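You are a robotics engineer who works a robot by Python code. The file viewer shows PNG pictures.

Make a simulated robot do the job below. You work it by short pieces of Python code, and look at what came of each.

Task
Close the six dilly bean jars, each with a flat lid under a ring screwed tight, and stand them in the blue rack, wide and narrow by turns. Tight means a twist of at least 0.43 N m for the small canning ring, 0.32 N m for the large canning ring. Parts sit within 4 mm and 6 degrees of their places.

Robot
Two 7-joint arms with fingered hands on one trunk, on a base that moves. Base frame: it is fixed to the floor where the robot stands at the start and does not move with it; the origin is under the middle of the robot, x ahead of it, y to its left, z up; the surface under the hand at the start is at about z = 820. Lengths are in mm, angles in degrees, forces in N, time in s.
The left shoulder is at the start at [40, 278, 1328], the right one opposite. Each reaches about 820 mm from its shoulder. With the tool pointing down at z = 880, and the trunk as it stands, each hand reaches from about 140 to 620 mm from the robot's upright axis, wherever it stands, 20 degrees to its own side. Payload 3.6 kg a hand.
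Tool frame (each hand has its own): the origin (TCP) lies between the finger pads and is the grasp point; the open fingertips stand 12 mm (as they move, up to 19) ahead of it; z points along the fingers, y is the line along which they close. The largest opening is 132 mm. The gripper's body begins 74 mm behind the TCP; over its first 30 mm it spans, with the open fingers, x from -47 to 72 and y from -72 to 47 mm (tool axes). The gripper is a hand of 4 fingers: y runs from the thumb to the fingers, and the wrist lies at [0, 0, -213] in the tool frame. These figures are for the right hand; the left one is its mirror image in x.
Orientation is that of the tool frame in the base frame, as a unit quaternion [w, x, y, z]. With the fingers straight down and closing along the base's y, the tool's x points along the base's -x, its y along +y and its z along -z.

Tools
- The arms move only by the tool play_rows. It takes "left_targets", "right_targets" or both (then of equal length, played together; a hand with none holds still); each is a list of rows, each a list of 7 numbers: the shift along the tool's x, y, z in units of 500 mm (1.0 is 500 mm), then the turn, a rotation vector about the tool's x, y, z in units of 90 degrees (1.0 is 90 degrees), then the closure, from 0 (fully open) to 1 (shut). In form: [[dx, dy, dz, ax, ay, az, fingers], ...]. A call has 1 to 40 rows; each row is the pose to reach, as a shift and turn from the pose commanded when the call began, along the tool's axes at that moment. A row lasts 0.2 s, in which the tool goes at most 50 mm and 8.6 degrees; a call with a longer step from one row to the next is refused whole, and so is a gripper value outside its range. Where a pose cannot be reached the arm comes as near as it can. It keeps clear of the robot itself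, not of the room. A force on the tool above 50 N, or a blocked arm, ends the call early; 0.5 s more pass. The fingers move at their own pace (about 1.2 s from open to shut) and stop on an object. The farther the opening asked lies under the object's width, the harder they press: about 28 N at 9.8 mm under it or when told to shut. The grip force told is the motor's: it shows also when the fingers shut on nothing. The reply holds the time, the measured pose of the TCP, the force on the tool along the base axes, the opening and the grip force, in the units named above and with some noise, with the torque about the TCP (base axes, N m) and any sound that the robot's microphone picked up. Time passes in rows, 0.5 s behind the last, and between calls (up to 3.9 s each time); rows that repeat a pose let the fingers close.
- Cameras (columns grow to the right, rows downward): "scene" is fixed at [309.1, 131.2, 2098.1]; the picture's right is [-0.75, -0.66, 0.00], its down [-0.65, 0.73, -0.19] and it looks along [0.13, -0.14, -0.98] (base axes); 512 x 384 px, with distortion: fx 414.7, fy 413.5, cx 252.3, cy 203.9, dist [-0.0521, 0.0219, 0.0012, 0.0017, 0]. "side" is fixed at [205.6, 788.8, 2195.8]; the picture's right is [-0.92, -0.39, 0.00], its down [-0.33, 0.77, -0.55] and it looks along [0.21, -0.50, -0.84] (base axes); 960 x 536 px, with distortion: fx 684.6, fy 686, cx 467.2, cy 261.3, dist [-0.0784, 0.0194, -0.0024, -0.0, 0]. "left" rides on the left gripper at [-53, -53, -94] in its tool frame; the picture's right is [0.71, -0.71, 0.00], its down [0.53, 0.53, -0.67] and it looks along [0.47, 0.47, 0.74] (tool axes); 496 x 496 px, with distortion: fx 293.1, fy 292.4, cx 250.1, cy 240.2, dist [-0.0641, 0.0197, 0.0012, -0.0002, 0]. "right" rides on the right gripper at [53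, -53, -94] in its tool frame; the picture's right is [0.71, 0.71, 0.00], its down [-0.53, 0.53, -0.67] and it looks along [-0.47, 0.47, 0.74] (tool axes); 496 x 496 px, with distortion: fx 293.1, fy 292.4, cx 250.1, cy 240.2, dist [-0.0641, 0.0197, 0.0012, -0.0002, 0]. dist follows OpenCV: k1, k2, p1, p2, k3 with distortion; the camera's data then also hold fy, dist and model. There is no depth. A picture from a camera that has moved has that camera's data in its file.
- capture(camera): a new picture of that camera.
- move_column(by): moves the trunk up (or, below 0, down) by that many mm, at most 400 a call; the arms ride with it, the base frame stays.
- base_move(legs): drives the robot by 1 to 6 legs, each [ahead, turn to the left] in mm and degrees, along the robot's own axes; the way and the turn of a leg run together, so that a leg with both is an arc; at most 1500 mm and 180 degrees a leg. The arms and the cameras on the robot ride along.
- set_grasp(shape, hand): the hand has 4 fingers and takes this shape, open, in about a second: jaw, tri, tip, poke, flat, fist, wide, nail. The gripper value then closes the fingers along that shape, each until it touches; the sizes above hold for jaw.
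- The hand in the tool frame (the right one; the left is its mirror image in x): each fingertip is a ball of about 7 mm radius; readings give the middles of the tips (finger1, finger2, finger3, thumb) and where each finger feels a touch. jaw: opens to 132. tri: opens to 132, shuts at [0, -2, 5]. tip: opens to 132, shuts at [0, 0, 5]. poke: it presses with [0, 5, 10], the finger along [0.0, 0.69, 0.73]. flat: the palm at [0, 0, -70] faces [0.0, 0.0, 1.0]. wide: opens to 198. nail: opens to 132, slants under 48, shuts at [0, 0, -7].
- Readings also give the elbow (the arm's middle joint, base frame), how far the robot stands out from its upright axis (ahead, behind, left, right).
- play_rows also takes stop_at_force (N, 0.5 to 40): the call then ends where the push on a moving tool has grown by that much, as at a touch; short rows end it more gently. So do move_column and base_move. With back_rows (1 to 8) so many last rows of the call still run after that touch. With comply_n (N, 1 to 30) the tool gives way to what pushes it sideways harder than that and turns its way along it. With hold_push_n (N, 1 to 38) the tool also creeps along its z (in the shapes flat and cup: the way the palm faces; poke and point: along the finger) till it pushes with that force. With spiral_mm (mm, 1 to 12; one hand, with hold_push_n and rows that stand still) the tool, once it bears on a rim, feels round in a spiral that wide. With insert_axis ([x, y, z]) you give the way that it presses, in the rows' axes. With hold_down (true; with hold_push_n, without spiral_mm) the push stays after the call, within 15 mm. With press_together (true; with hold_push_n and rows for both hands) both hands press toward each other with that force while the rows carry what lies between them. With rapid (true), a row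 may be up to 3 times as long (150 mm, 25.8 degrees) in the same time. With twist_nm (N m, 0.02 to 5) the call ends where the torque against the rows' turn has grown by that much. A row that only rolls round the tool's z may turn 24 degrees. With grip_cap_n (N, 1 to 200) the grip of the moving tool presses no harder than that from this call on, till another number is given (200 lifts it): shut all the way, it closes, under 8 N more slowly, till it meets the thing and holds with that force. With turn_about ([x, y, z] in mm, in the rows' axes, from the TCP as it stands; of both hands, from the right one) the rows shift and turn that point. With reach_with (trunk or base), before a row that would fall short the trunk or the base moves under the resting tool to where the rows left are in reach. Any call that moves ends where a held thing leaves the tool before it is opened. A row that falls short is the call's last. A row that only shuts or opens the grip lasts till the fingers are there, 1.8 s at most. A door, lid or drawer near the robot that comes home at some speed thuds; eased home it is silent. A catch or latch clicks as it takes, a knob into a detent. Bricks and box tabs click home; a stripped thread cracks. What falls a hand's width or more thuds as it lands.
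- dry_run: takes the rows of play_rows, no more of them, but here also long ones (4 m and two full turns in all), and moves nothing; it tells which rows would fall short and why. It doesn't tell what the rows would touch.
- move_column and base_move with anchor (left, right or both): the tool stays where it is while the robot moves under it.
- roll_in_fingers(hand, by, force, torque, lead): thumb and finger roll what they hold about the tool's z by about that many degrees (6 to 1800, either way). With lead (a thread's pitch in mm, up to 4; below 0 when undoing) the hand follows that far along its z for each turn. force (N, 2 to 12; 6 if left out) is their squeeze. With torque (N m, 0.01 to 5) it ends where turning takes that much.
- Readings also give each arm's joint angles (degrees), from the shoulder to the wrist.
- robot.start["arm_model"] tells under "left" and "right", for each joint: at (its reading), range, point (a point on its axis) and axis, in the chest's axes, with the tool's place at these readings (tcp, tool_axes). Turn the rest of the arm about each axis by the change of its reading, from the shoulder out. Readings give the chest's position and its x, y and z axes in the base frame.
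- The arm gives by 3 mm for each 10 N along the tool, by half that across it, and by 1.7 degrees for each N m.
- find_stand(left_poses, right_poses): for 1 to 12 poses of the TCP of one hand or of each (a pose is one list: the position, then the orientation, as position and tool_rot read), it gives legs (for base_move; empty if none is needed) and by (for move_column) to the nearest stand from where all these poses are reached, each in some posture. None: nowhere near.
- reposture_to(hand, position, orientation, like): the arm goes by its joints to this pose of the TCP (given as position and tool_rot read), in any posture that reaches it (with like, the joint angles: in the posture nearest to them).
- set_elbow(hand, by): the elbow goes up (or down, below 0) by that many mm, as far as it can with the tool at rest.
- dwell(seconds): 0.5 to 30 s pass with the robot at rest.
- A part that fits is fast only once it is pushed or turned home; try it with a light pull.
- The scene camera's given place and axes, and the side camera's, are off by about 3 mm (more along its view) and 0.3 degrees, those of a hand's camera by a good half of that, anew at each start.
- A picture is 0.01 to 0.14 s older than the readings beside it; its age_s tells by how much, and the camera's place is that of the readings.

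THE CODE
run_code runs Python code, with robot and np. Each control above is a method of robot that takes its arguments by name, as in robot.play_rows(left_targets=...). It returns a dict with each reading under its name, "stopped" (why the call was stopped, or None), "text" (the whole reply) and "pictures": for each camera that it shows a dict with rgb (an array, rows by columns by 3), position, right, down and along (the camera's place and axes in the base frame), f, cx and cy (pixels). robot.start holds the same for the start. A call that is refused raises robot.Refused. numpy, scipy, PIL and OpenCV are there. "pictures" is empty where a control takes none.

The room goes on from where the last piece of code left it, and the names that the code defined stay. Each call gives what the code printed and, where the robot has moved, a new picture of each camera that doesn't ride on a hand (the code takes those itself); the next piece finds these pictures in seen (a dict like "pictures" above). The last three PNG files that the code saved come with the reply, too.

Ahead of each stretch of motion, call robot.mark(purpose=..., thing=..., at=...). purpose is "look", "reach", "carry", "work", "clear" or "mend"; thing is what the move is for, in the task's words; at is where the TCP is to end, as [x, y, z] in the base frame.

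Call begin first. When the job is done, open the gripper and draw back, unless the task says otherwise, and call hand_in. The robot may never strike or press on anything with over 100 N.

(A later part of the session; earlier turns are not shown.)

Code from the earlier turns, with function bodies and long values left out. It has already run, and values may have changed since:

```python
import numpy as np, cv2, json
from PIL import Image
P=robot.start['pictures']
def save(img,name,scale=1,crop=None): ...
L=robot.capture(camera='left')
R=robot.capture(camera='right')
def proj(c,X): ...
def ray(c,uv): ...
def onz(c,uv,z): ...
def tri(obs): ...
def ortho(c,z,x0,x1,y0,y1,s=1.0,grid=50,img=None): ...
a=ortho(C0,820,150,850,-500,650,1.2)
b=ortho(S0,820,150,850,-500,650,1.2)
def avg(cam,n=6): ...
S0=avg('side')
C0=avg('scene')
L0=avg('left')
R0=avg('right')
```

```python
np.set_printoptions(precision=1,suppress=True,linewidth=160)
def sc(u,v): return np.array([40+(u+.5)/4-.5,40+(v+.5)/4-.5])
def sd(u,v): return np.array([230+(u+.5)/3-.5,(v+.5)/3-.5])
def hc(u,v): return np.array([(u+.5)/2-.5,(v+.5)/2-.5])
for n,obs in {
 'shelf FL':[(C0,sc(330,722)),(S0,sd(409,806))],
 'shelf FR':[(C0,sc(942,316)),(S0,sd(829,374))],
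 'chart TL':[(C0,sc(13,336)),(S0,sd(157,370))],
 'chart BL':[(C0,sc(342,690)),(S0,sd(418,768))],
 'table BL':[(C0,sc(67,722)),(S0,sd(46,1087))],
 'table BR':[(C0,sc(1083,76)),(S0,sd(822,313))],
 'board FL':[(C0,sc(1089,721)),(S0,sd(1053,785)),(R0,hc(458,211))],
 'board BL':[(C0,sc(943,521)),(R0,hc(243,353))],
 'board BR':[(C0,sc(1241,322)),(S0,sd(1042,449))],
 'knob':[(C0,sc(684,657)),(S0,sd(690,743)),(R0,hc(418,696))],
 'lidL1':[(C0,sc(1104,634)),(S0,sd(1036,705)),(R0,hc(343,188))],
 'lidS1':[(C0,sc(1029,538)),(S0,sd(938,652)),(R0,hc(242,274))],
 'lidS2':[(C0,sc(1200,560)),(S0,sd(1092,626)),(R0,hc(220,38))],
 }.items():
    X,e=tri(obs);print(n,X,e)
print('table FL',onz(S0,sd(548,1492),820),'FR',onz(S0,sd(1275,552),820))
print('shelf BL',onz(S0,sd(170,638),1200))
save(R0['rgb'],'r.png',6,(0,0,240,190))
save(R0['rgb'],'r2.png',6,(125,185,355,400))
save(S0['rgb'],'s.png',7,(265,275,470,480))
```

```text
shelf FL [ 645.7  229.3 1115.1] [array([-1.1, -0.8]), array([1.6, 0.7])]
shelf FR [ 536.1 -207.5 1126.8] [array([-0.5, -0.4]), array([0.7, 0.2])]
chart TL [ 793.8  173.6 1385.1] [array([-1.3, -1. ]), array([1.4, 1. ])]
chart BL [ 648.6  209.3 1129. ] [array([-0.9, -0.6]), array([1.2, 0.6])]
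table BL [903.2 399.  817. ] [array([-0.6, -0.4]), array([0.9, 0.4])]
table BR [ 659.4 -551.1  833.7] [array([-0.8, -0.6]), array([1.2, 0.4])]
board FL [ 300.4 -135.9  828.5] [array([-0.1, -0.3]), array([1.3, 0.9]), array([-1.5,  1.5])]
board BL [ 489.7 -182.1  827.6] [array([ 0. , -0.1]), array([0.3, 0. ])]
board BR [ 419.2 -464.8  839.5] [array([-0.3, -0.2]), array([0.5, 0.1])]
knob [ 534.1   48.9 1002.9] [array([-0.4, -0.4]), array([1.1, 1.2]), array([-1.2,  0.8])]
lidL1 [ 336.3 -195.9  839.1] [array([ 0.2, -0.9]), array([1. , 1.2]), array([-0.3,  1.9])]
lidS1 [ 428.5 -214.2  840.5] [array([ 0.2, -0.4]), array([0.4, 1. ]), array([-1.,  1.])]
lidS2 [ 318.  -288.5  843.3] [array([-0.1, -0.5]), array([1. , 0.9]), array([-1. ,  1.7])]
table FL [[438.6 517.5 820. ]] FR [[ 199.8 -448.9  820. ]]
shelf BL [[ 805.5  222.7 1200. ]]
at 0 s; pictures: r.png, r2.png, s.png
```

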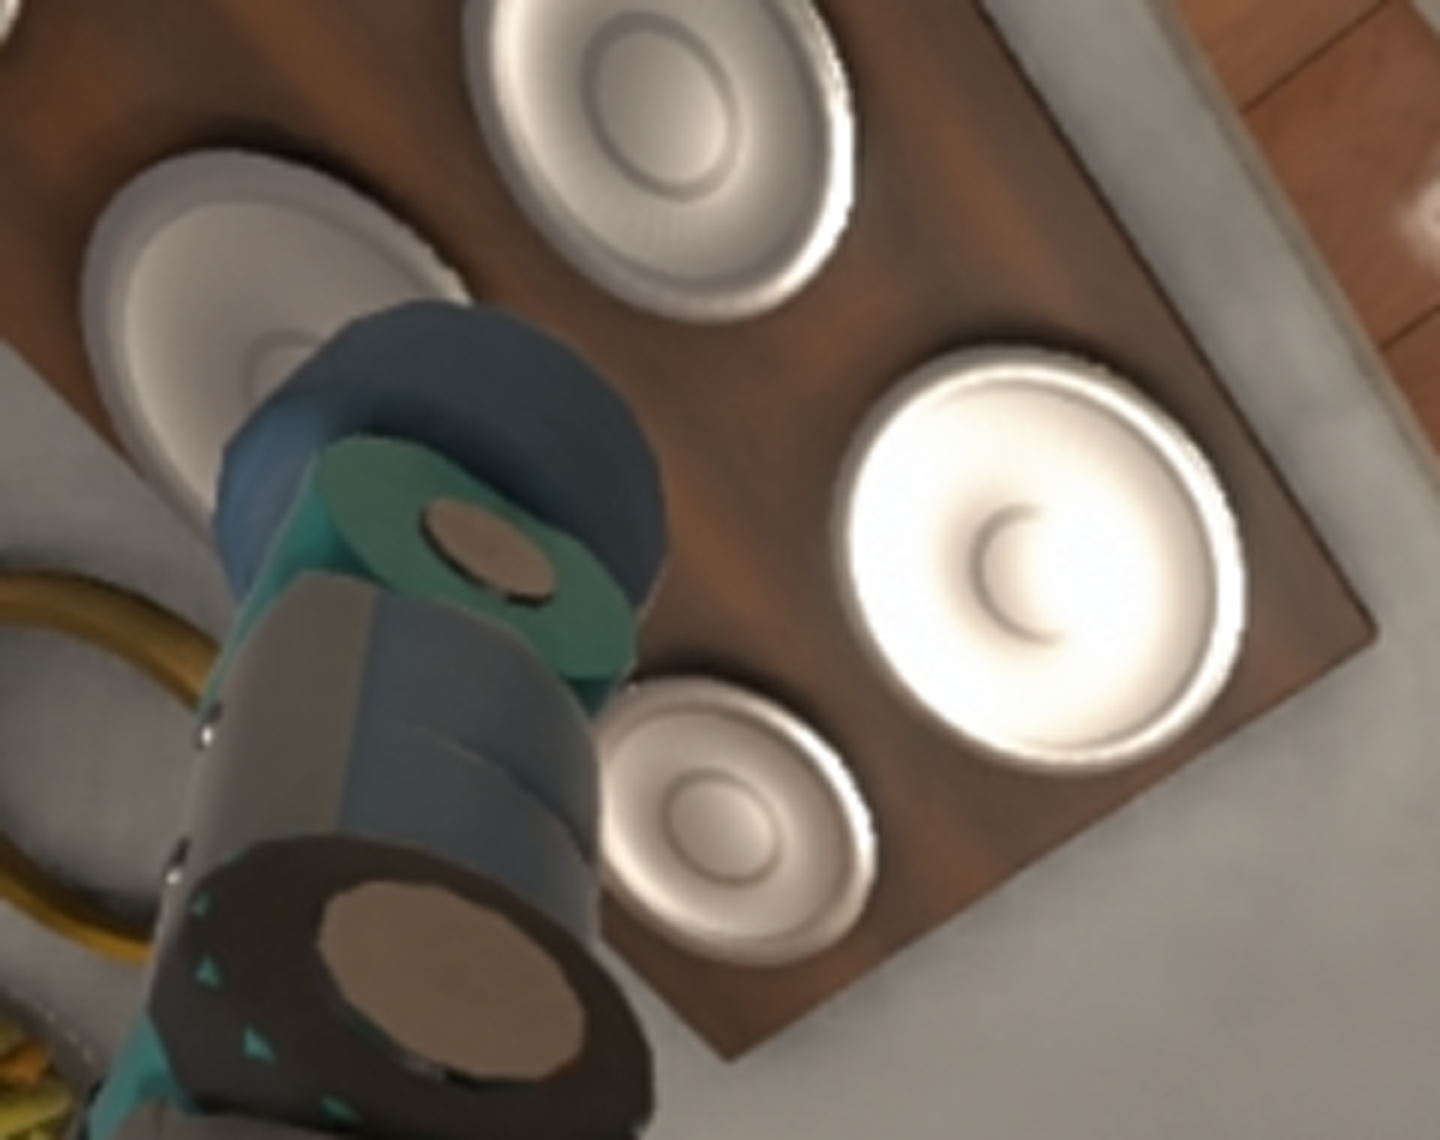

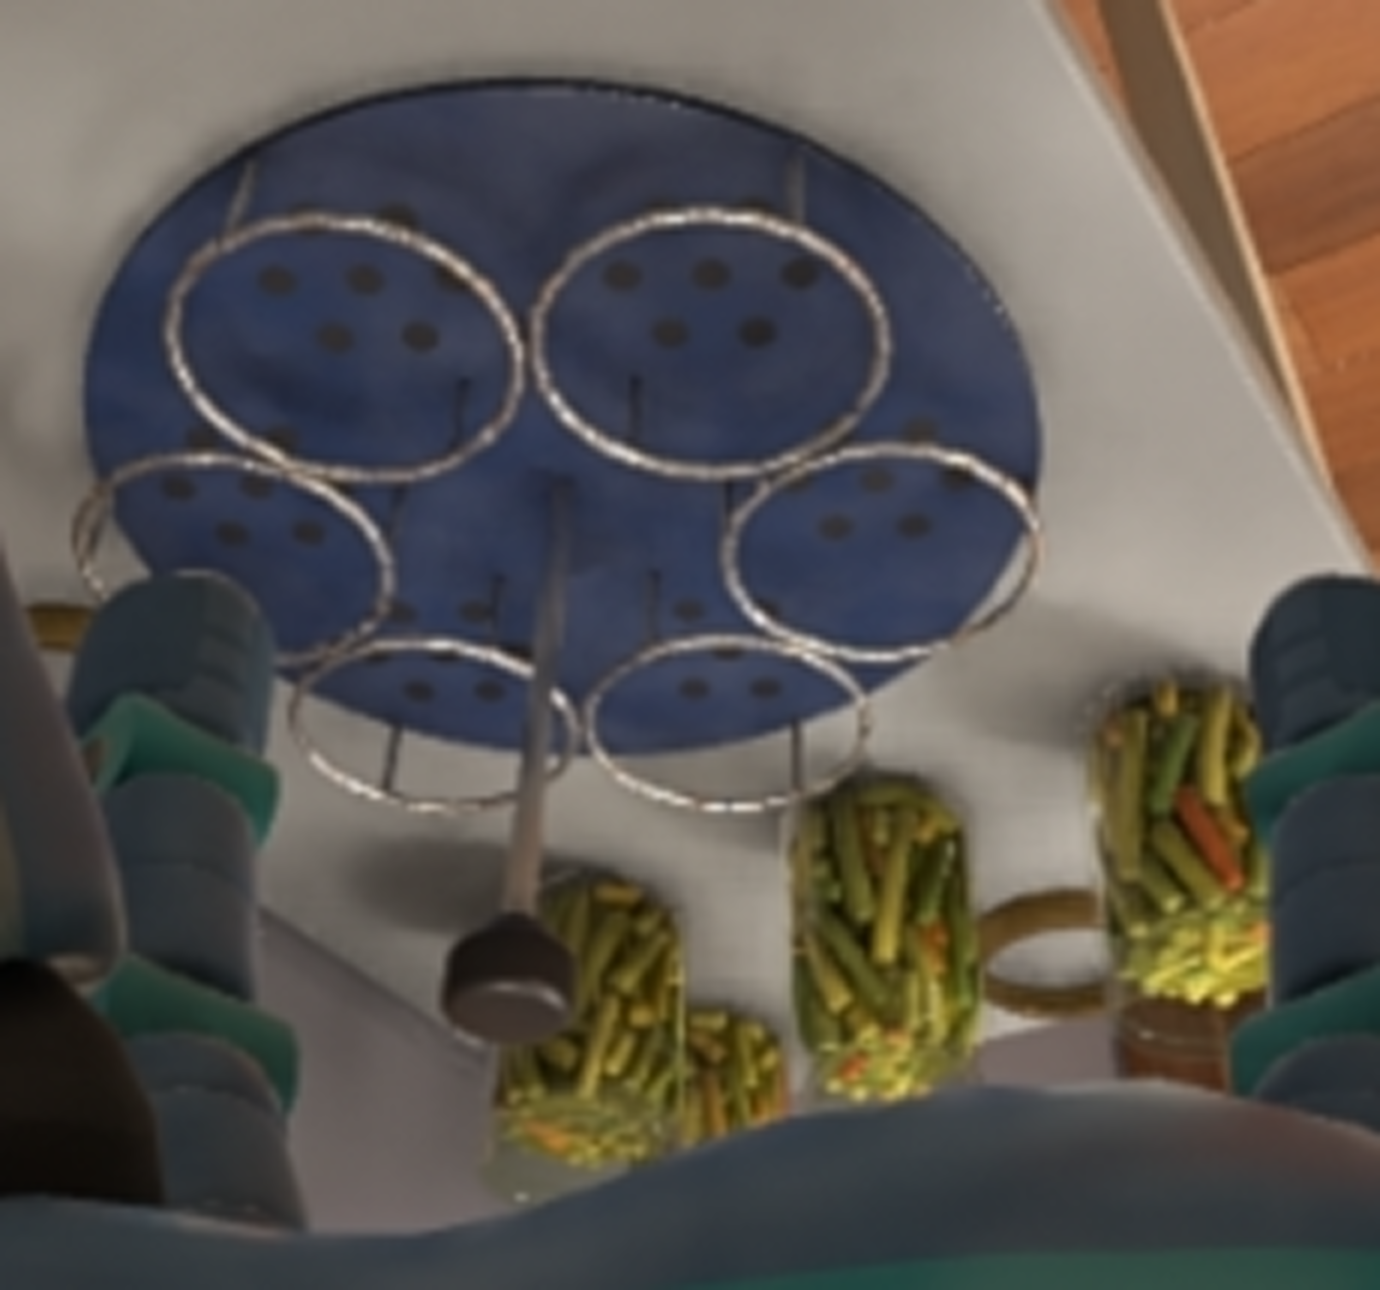

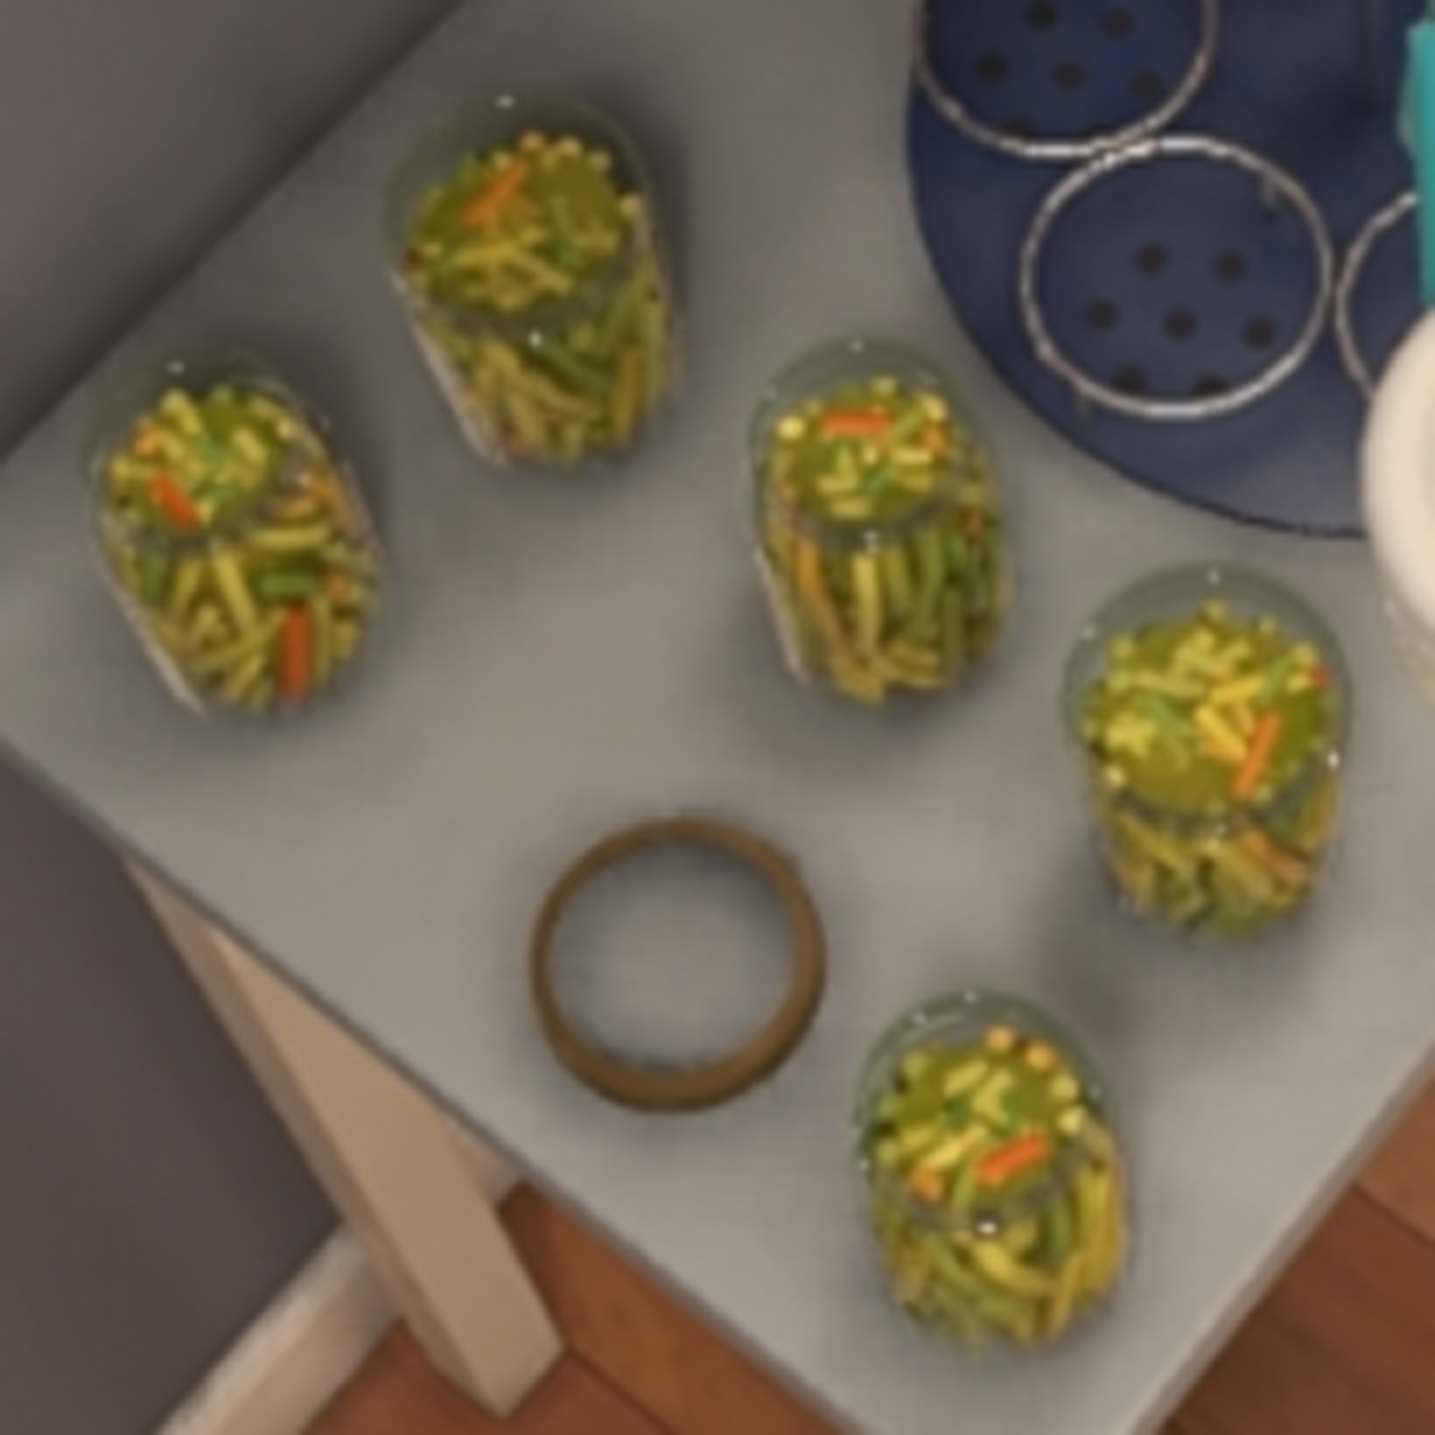

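```python
r=robot.dry_run(right_targets=[[-0.17,-0.1,0.4,0,0,0,0]])
print({k:v for k,v in r.items() if k!='pictures'})
r=robot.find_stand(right_poses=[[620,-470,830,0,0,1,0]])
print({k:v for k,v in r.items() if k!='pictures'})
save(S0['rgb'],'s.png',4,(480,0,880,330))
save(S0['rgb'],'s2.png',4,(440,230,840,536))
save(C0['rgb'],'c.png',5,(230,0,512,384))
```

```text
{'stopped': None, 'text': 'every row is in reach\nright fingertips at the last pose, as now bent (base frame): [[260.0, -197.0, 923.0], [332.0, -125.0, 923.0], [404.0, -197.0, 923.0], [332.0, -270.0, 923.0]]', 'every row is in reach': '', 'right fingertips at the last pose, as now bent (base frame)': [[260.0, -197.0, 923.0], [332.0, -125.0, 923.0], [404.0, -197.0, 923.0], [332.0, -270.0, 923.0]]}
{'stopped': None, 'text': 'legs: [[0.0, -26.6], [167.7, 0.0], [0.0, 26.6]]\nby: -100.0', 'legs': [[0.0, -26.6], [167.7, 0.0], [0.0, 26.6]], 'by': -100.0}
at 0 s; pictures: scene, side, s.png, s2.png, c.png
```

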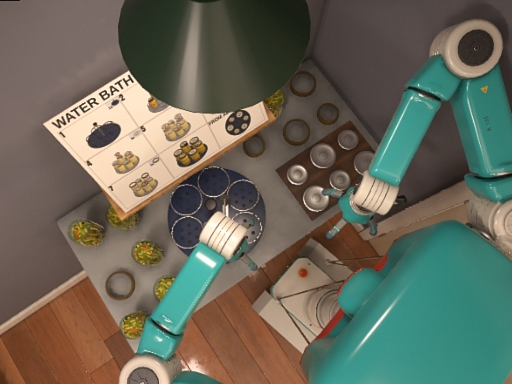

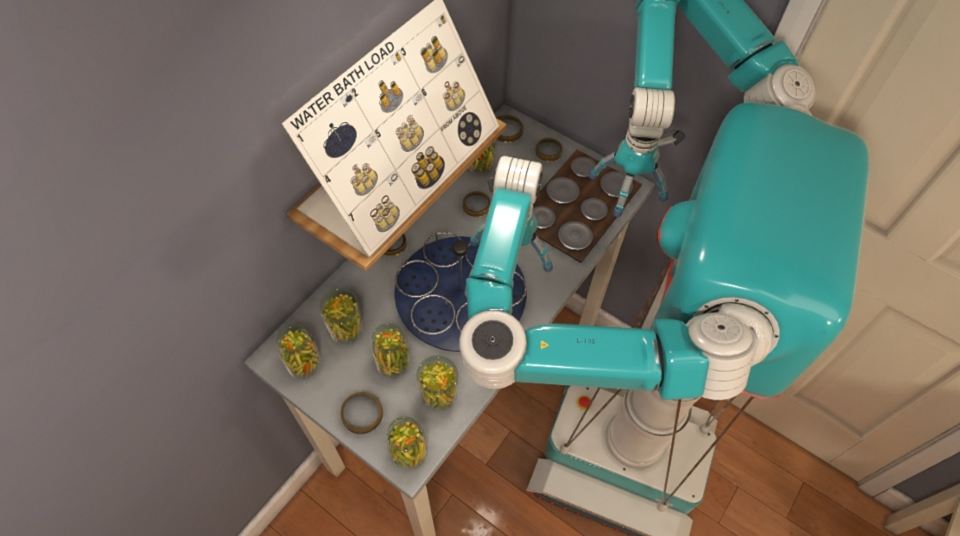

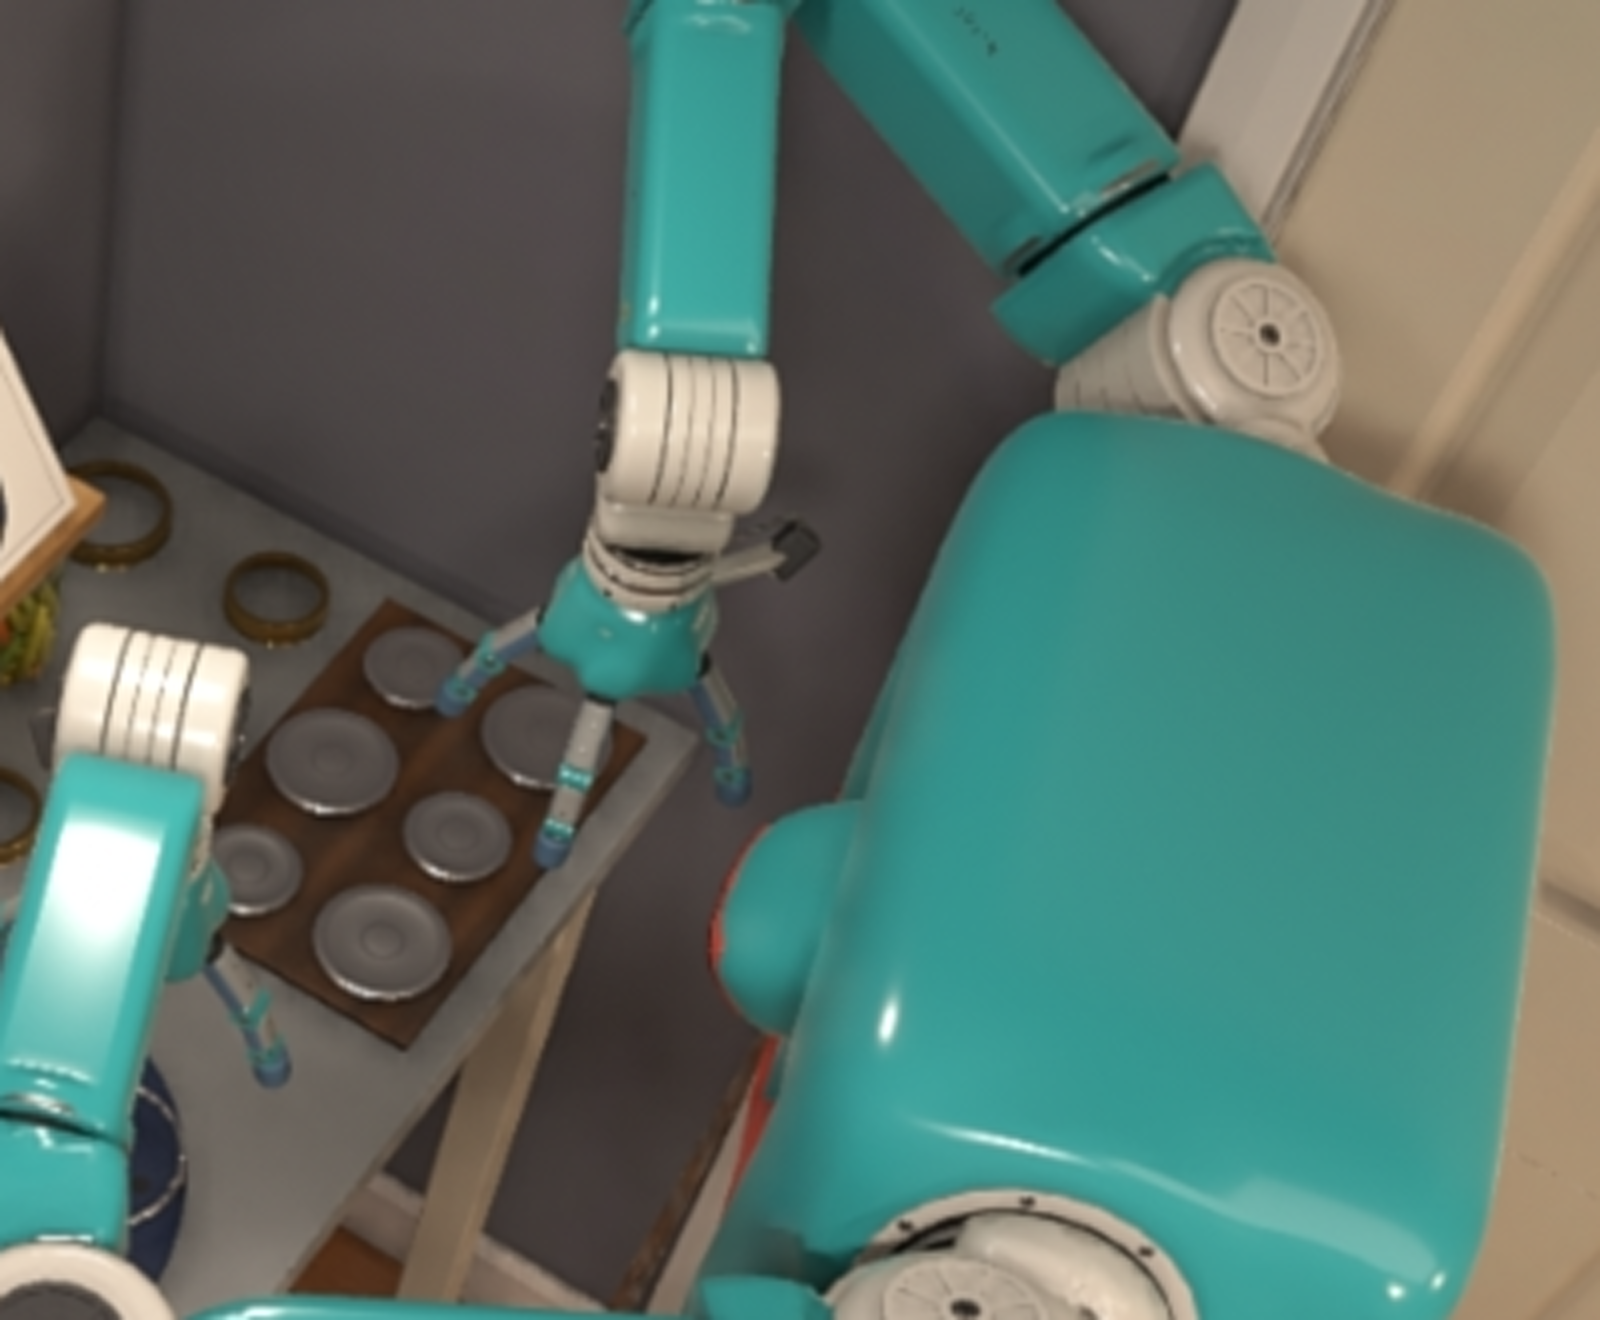

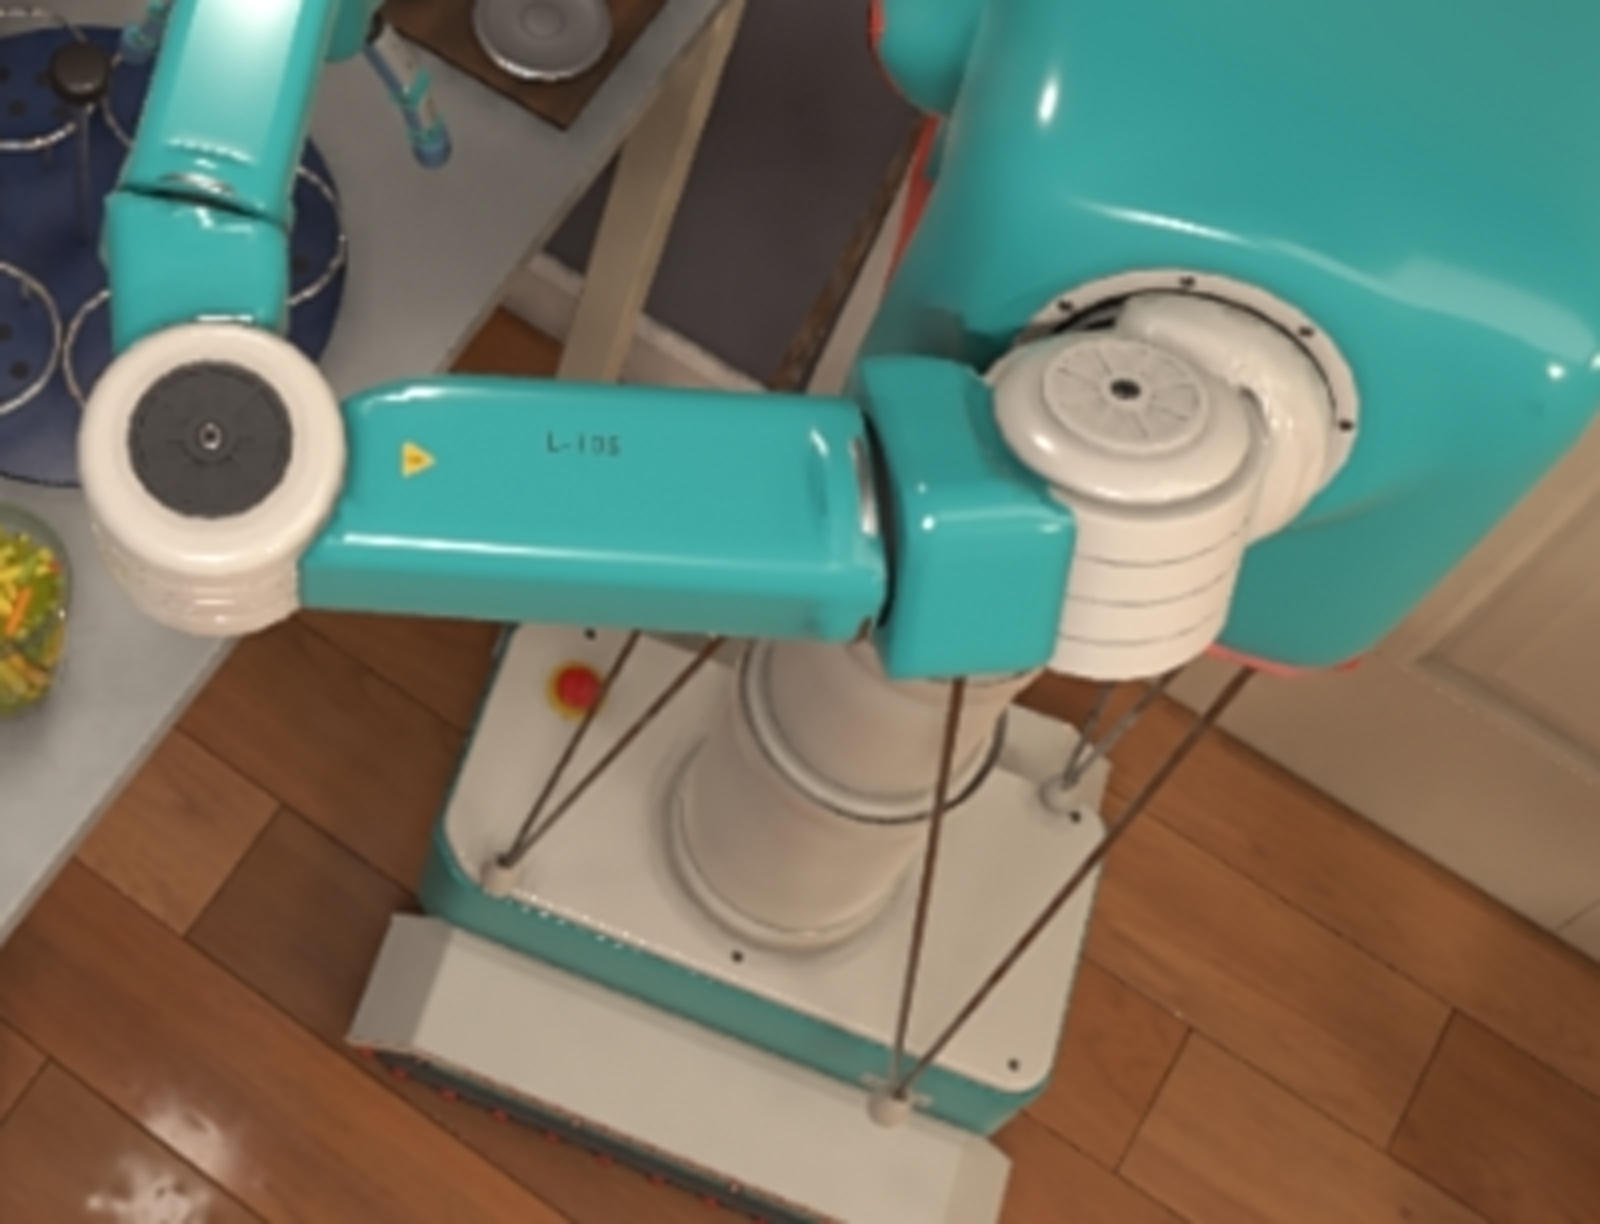

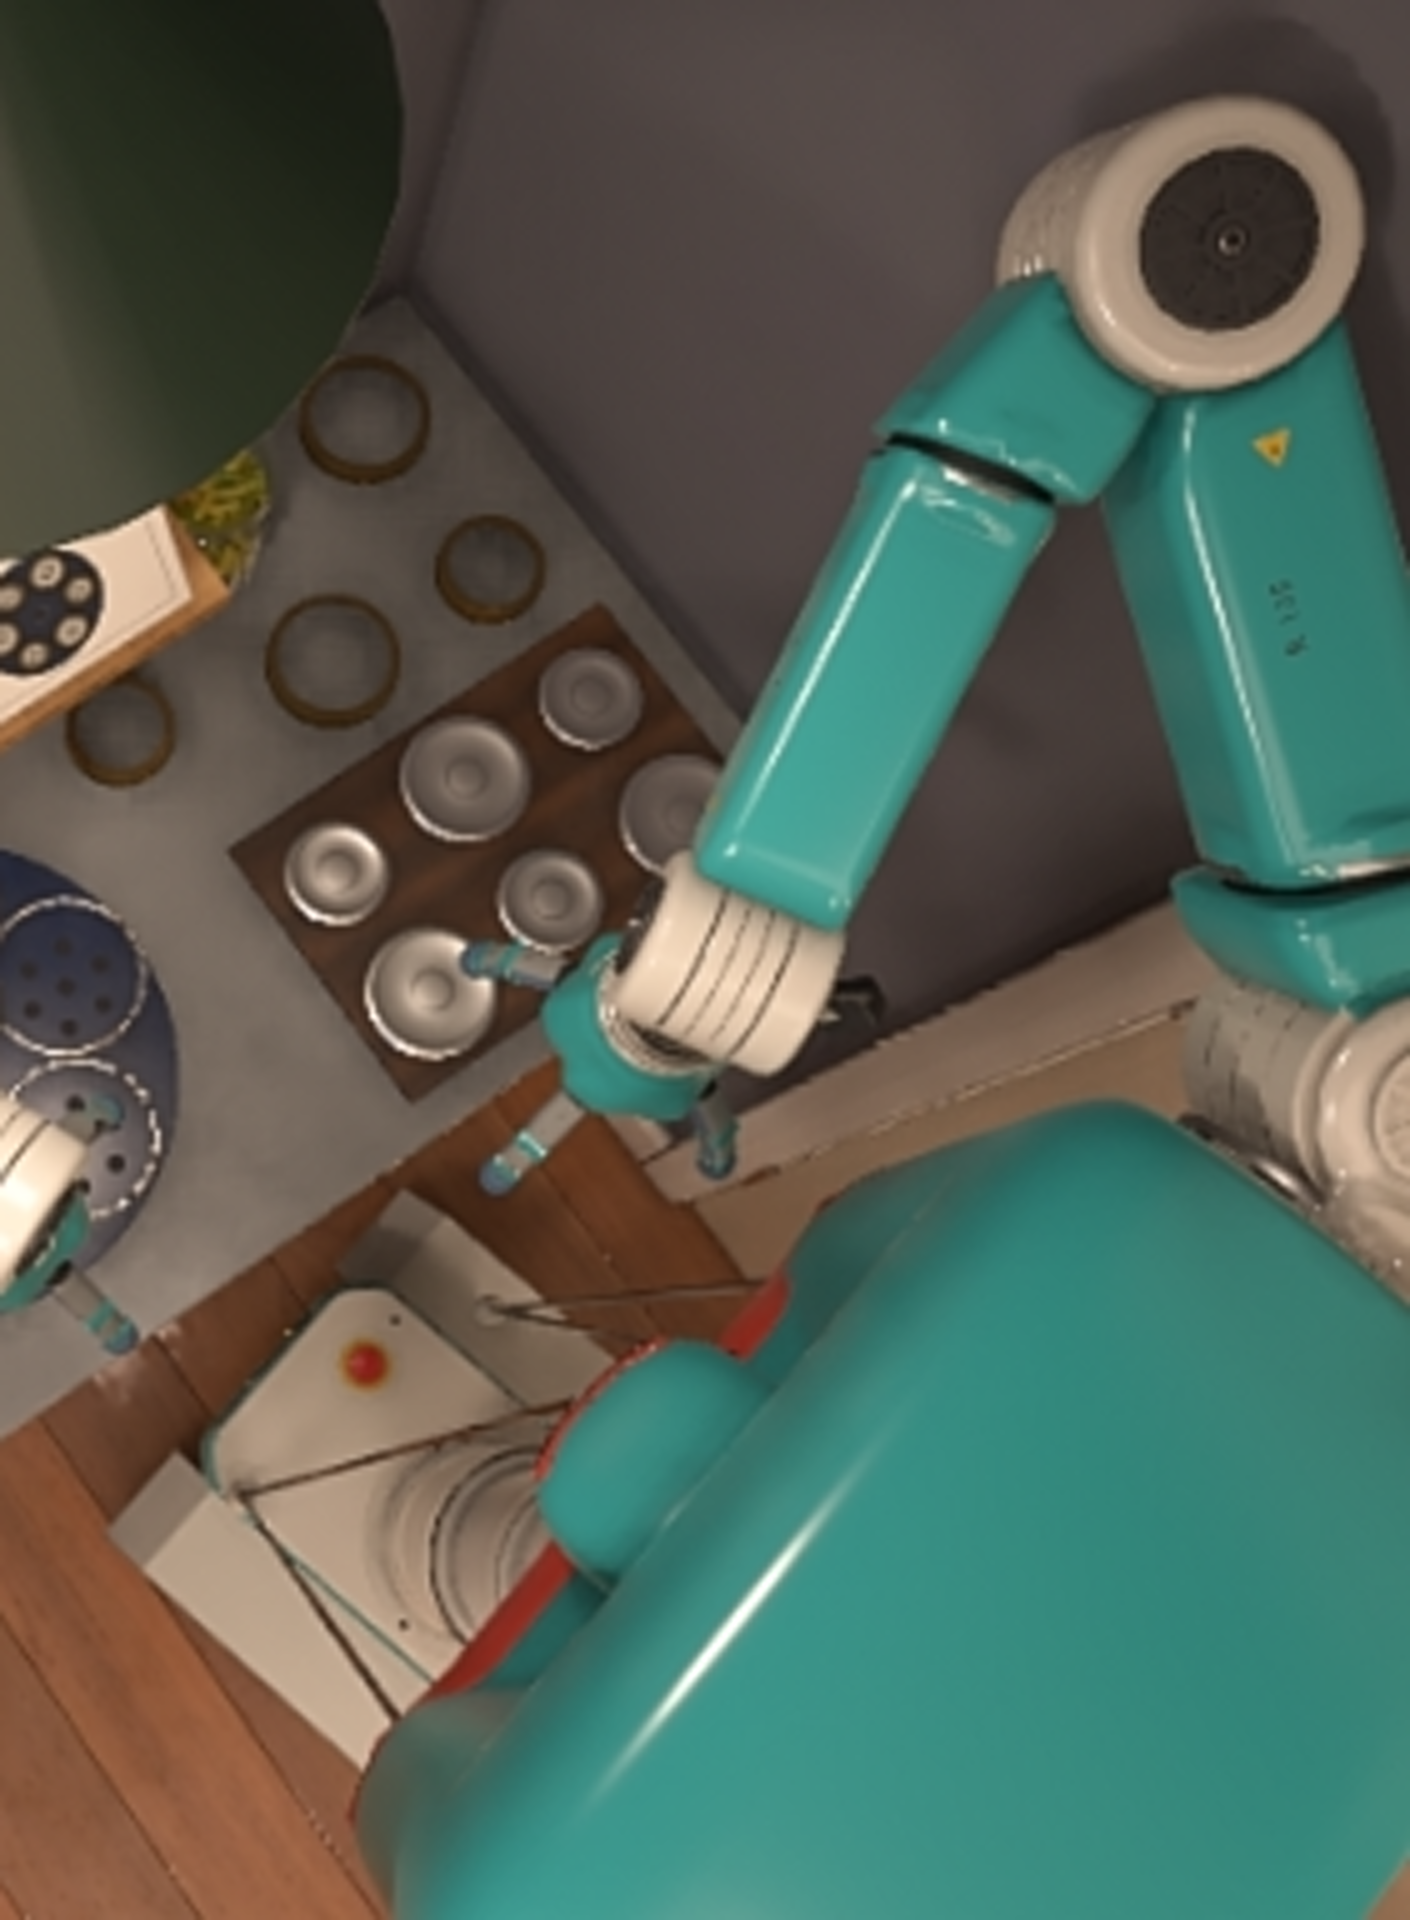

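```python
ims=[ortho(c,824,370,700,-120,220,2.0,grid=50) for c in (C0,S0,R0,L0)]
save(np.vstack([np.hstack(ims[:2]),np.hstack(ims[2:])]),'rack.png')
```

```text
at 0 s; pictures: rack.png
```

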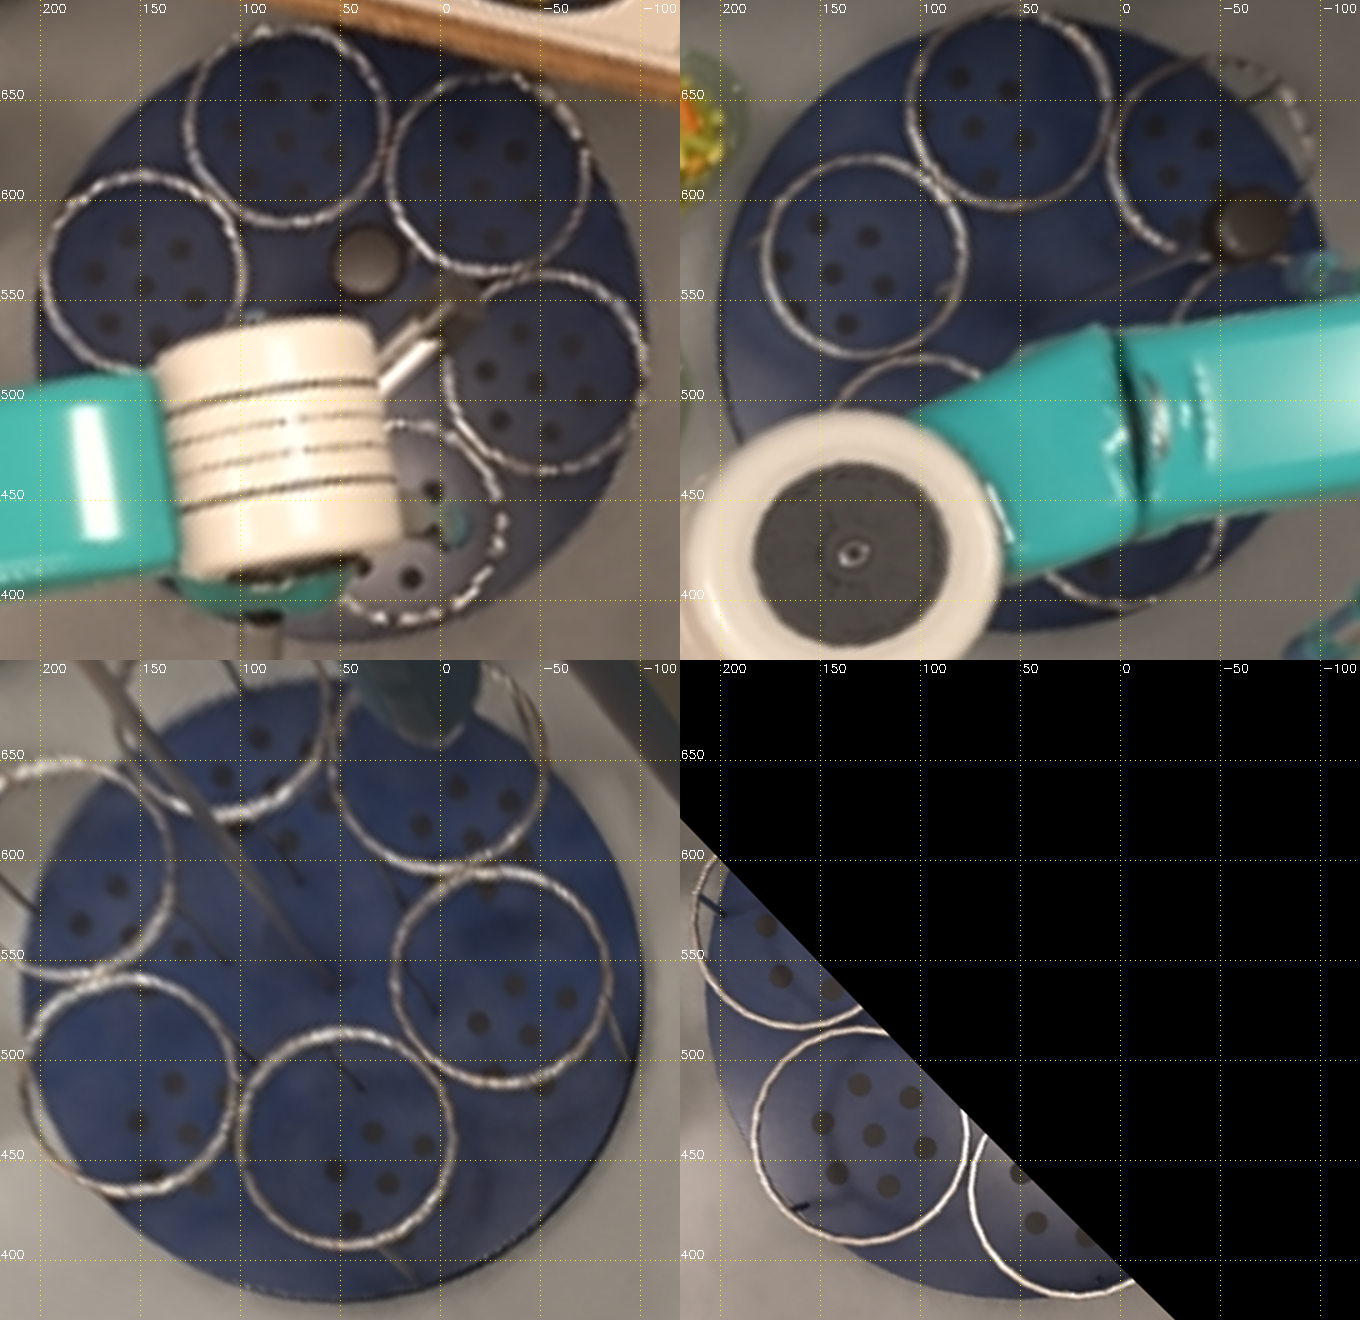

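```python
from scipy.optimize import least_squares
from scipy.spatial.transform import Rotation as Rot, Slerp
from scipy import ndimage as ndi
def o2w(u,v,k): # picture rack.png -> world
    u-=680*(k%2); v-=660*(k//2); return np.array([700-v/2,220-u/2])
cams={'C':C0,'S':S0,'R':R0,'L':L0}
def holes(p):
    cx,cy,yaw,Rp,Rh,z=p;o=[]
    for i in range(6):
        a=np.radians(yaw+60*i);c=np.array([cx,cy])+Rp*np.array([np.cos(a),np.sin(a)])
        o.append([*c,z])
        for j in range(6):
            b=np.radians(yaw+60*j+hoff);o.append([*(c+Rh*np.array([np.cos(b),np.sin(b)])),z])
    return np.array(o)
clicks={'C':[(268,92),(320,104),(284,142),(464,140),(515,151),(427,190),(480,192),(494,241),(128,234),(180,248),(94,273),(145,287),(197,300),(109,324),(520,331),(572,344),(486,371),(537,382),(587,395),(500,420),(550,433),(432,490),(411,578)],
'S':[(959,77),(1008,90),(974,128),(1024,139),(988,178),(1155,127),(1205,139),(1169,177),(818,223),(868,236),(832,273),(883,286),(846,324)],
'R':[(258,738),(221,777),(287,841),(457,788),(510,801),(421,827),(116,886),(80,924),(181,949),(514,985),(566,998),(478,1023),(530,1036),(173,1083),(137,1121),(188,1134),(372,1132),(424,1145),(335,1171),(387,1183),(350,1221)],
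'L':[(766,926),(781,976),(859,1084),(910,1097),(823,1123),(874,1135),(925,1148),(837,1173),(888,1186),(1036,1223)]}
obsH=[]
for k,n in enumerate('CSRL'):
    im=ortho(cams[n],824,370,700,-120,220,2.0,grid=0).astype(float)
    g=im[...,2]-0.6*im[...,0]
    for u,v in clicks[n]:
        u-=680*(k%2); v-=660*(k//2)
        for it in range(4):
            yy,xx=np.mgrid[:g.shape[0],:g.shape[1]];d=np.hypot(xx-u,yy-v)
            bg=np.median(g[(d>16)&(d<22)]);w=np.clip(bg-g,0,None)*(d<16);w=np.clip(w-0.3*w.max(),0,None)
            u,v=(w*xx).sum()/w.sum(),(w*yy).sum()/w.sum()
        W=np.array([700-v/2,220-u/2,824]);obsH.append((n,W,proj(cams[n],W)[0]))
hoff=0
p0=np.array([535,49,15.,101,26,824])
H=holes(p0)
obsH=[(n,int(np.argmin(np.linalg.norm(H-W,axis=1))),uv,np.linalg.norm(H-W,axis=1).min()) for n,W,uv in obsH]
print([round(o[3]) for o in obsH])
def pert(c,d):
    R=Rot.from_rotvec(np.radians(d[3:])).as_matrix();e=dict(c);e['position']=np.asarray(c['position'])+d[:3]
    for k in('right','down','along'):e[k]=R@np.asarray(c[k])
    return e
def qR(q): return Rot.from_quat([q[1],q[2],q[3],q[0]]).as_matrix()
st=robot.start
def tipsW(st,h): return np.array(st[h+'_position'])+np.array(st[h+'_fingertips'])@qR(st[h+'_tool_rot']).T
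print(tipsW(st,'right'),tipsW(st,'left'))
for n in 'CS': print(n,proj(cams[n],tipsW(st,'right')),proj(cams[n],tipsW(st,'left')))
def draw(c,pts,name,scale,crop,col=(255,0,0)):
    im=cv2.resize(c['rgb'][crop[1]:crop[3],crop[0]:crop[2]],None,fx=scale,fy=scale,interpolation=cv2.INTER_CUBIC)
    for u,v in proj(c,pts):
        if np.isfinite(u) and abs(u)<3000 and abs(v)<3000: cv2.circle(im,(int(round((u-crop[0]+.5)*scale-.5)),int(round((v-crop[1]+.5)*scale-.5))),1,col,-1)
    if name: Image.fromarray(im).save(name)
    return im
T=np.vstack([tipsW(st,'right'),tipsW(st,'left')])
draw(S0,T,'a.png',8,(520,130,690,290));draw(C0,T,'b.png',8,(230,170,400,290))
```

```text
[5, 4, 4, 3, 3, 3, 2, 2, 5, 5, 5, 5, 4, 5, 2, 1, 1, 1, 1, 1, 0, 2, 2, 4, 4, 4, 5, 2, 6, 7, 6, 3, 3, 3, 4, 3, 9, 9, 9, 8, 7, 8, 8, 8, 7, 6, 5, 5, 5, 6, 6, 5, 4, 4, 4, 3, 3, 5, 4, 3, 3, 3, 3, 2, 3, 3, 1]
[[ 175.9 -146.4 1122.3]
 [ 248.3  -74.6 1122.5]
 [ 319.8 -145.8 1122.4]
 [ 248.3 -219.1 1122.2]] [[ 479.   102.7 1126.6]
 [ 406.2  176.1 1126.3]
 [ 333.6  102.9 1126.9]
 [ 406.3   30.5 1126.2]]
C [[372.1 232.1]
 [329.4 234.4]
 [325.4 192.9]
 [367.4 190.1]] [[206.6 225.4]
 [208.2 269.4]
 [252.5 266.7]
 [249.9 223.1]]
S [[663.1 198.4]
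 [618.5 213.4]
 [594.4 176.7]
 [637.6 162.3]] [[475.7 242.9]
 [497.1 286.4]
 [548.1 268.2]
 [524.9 226.7]]
at 0 s; pictures: a.png, b.png
```

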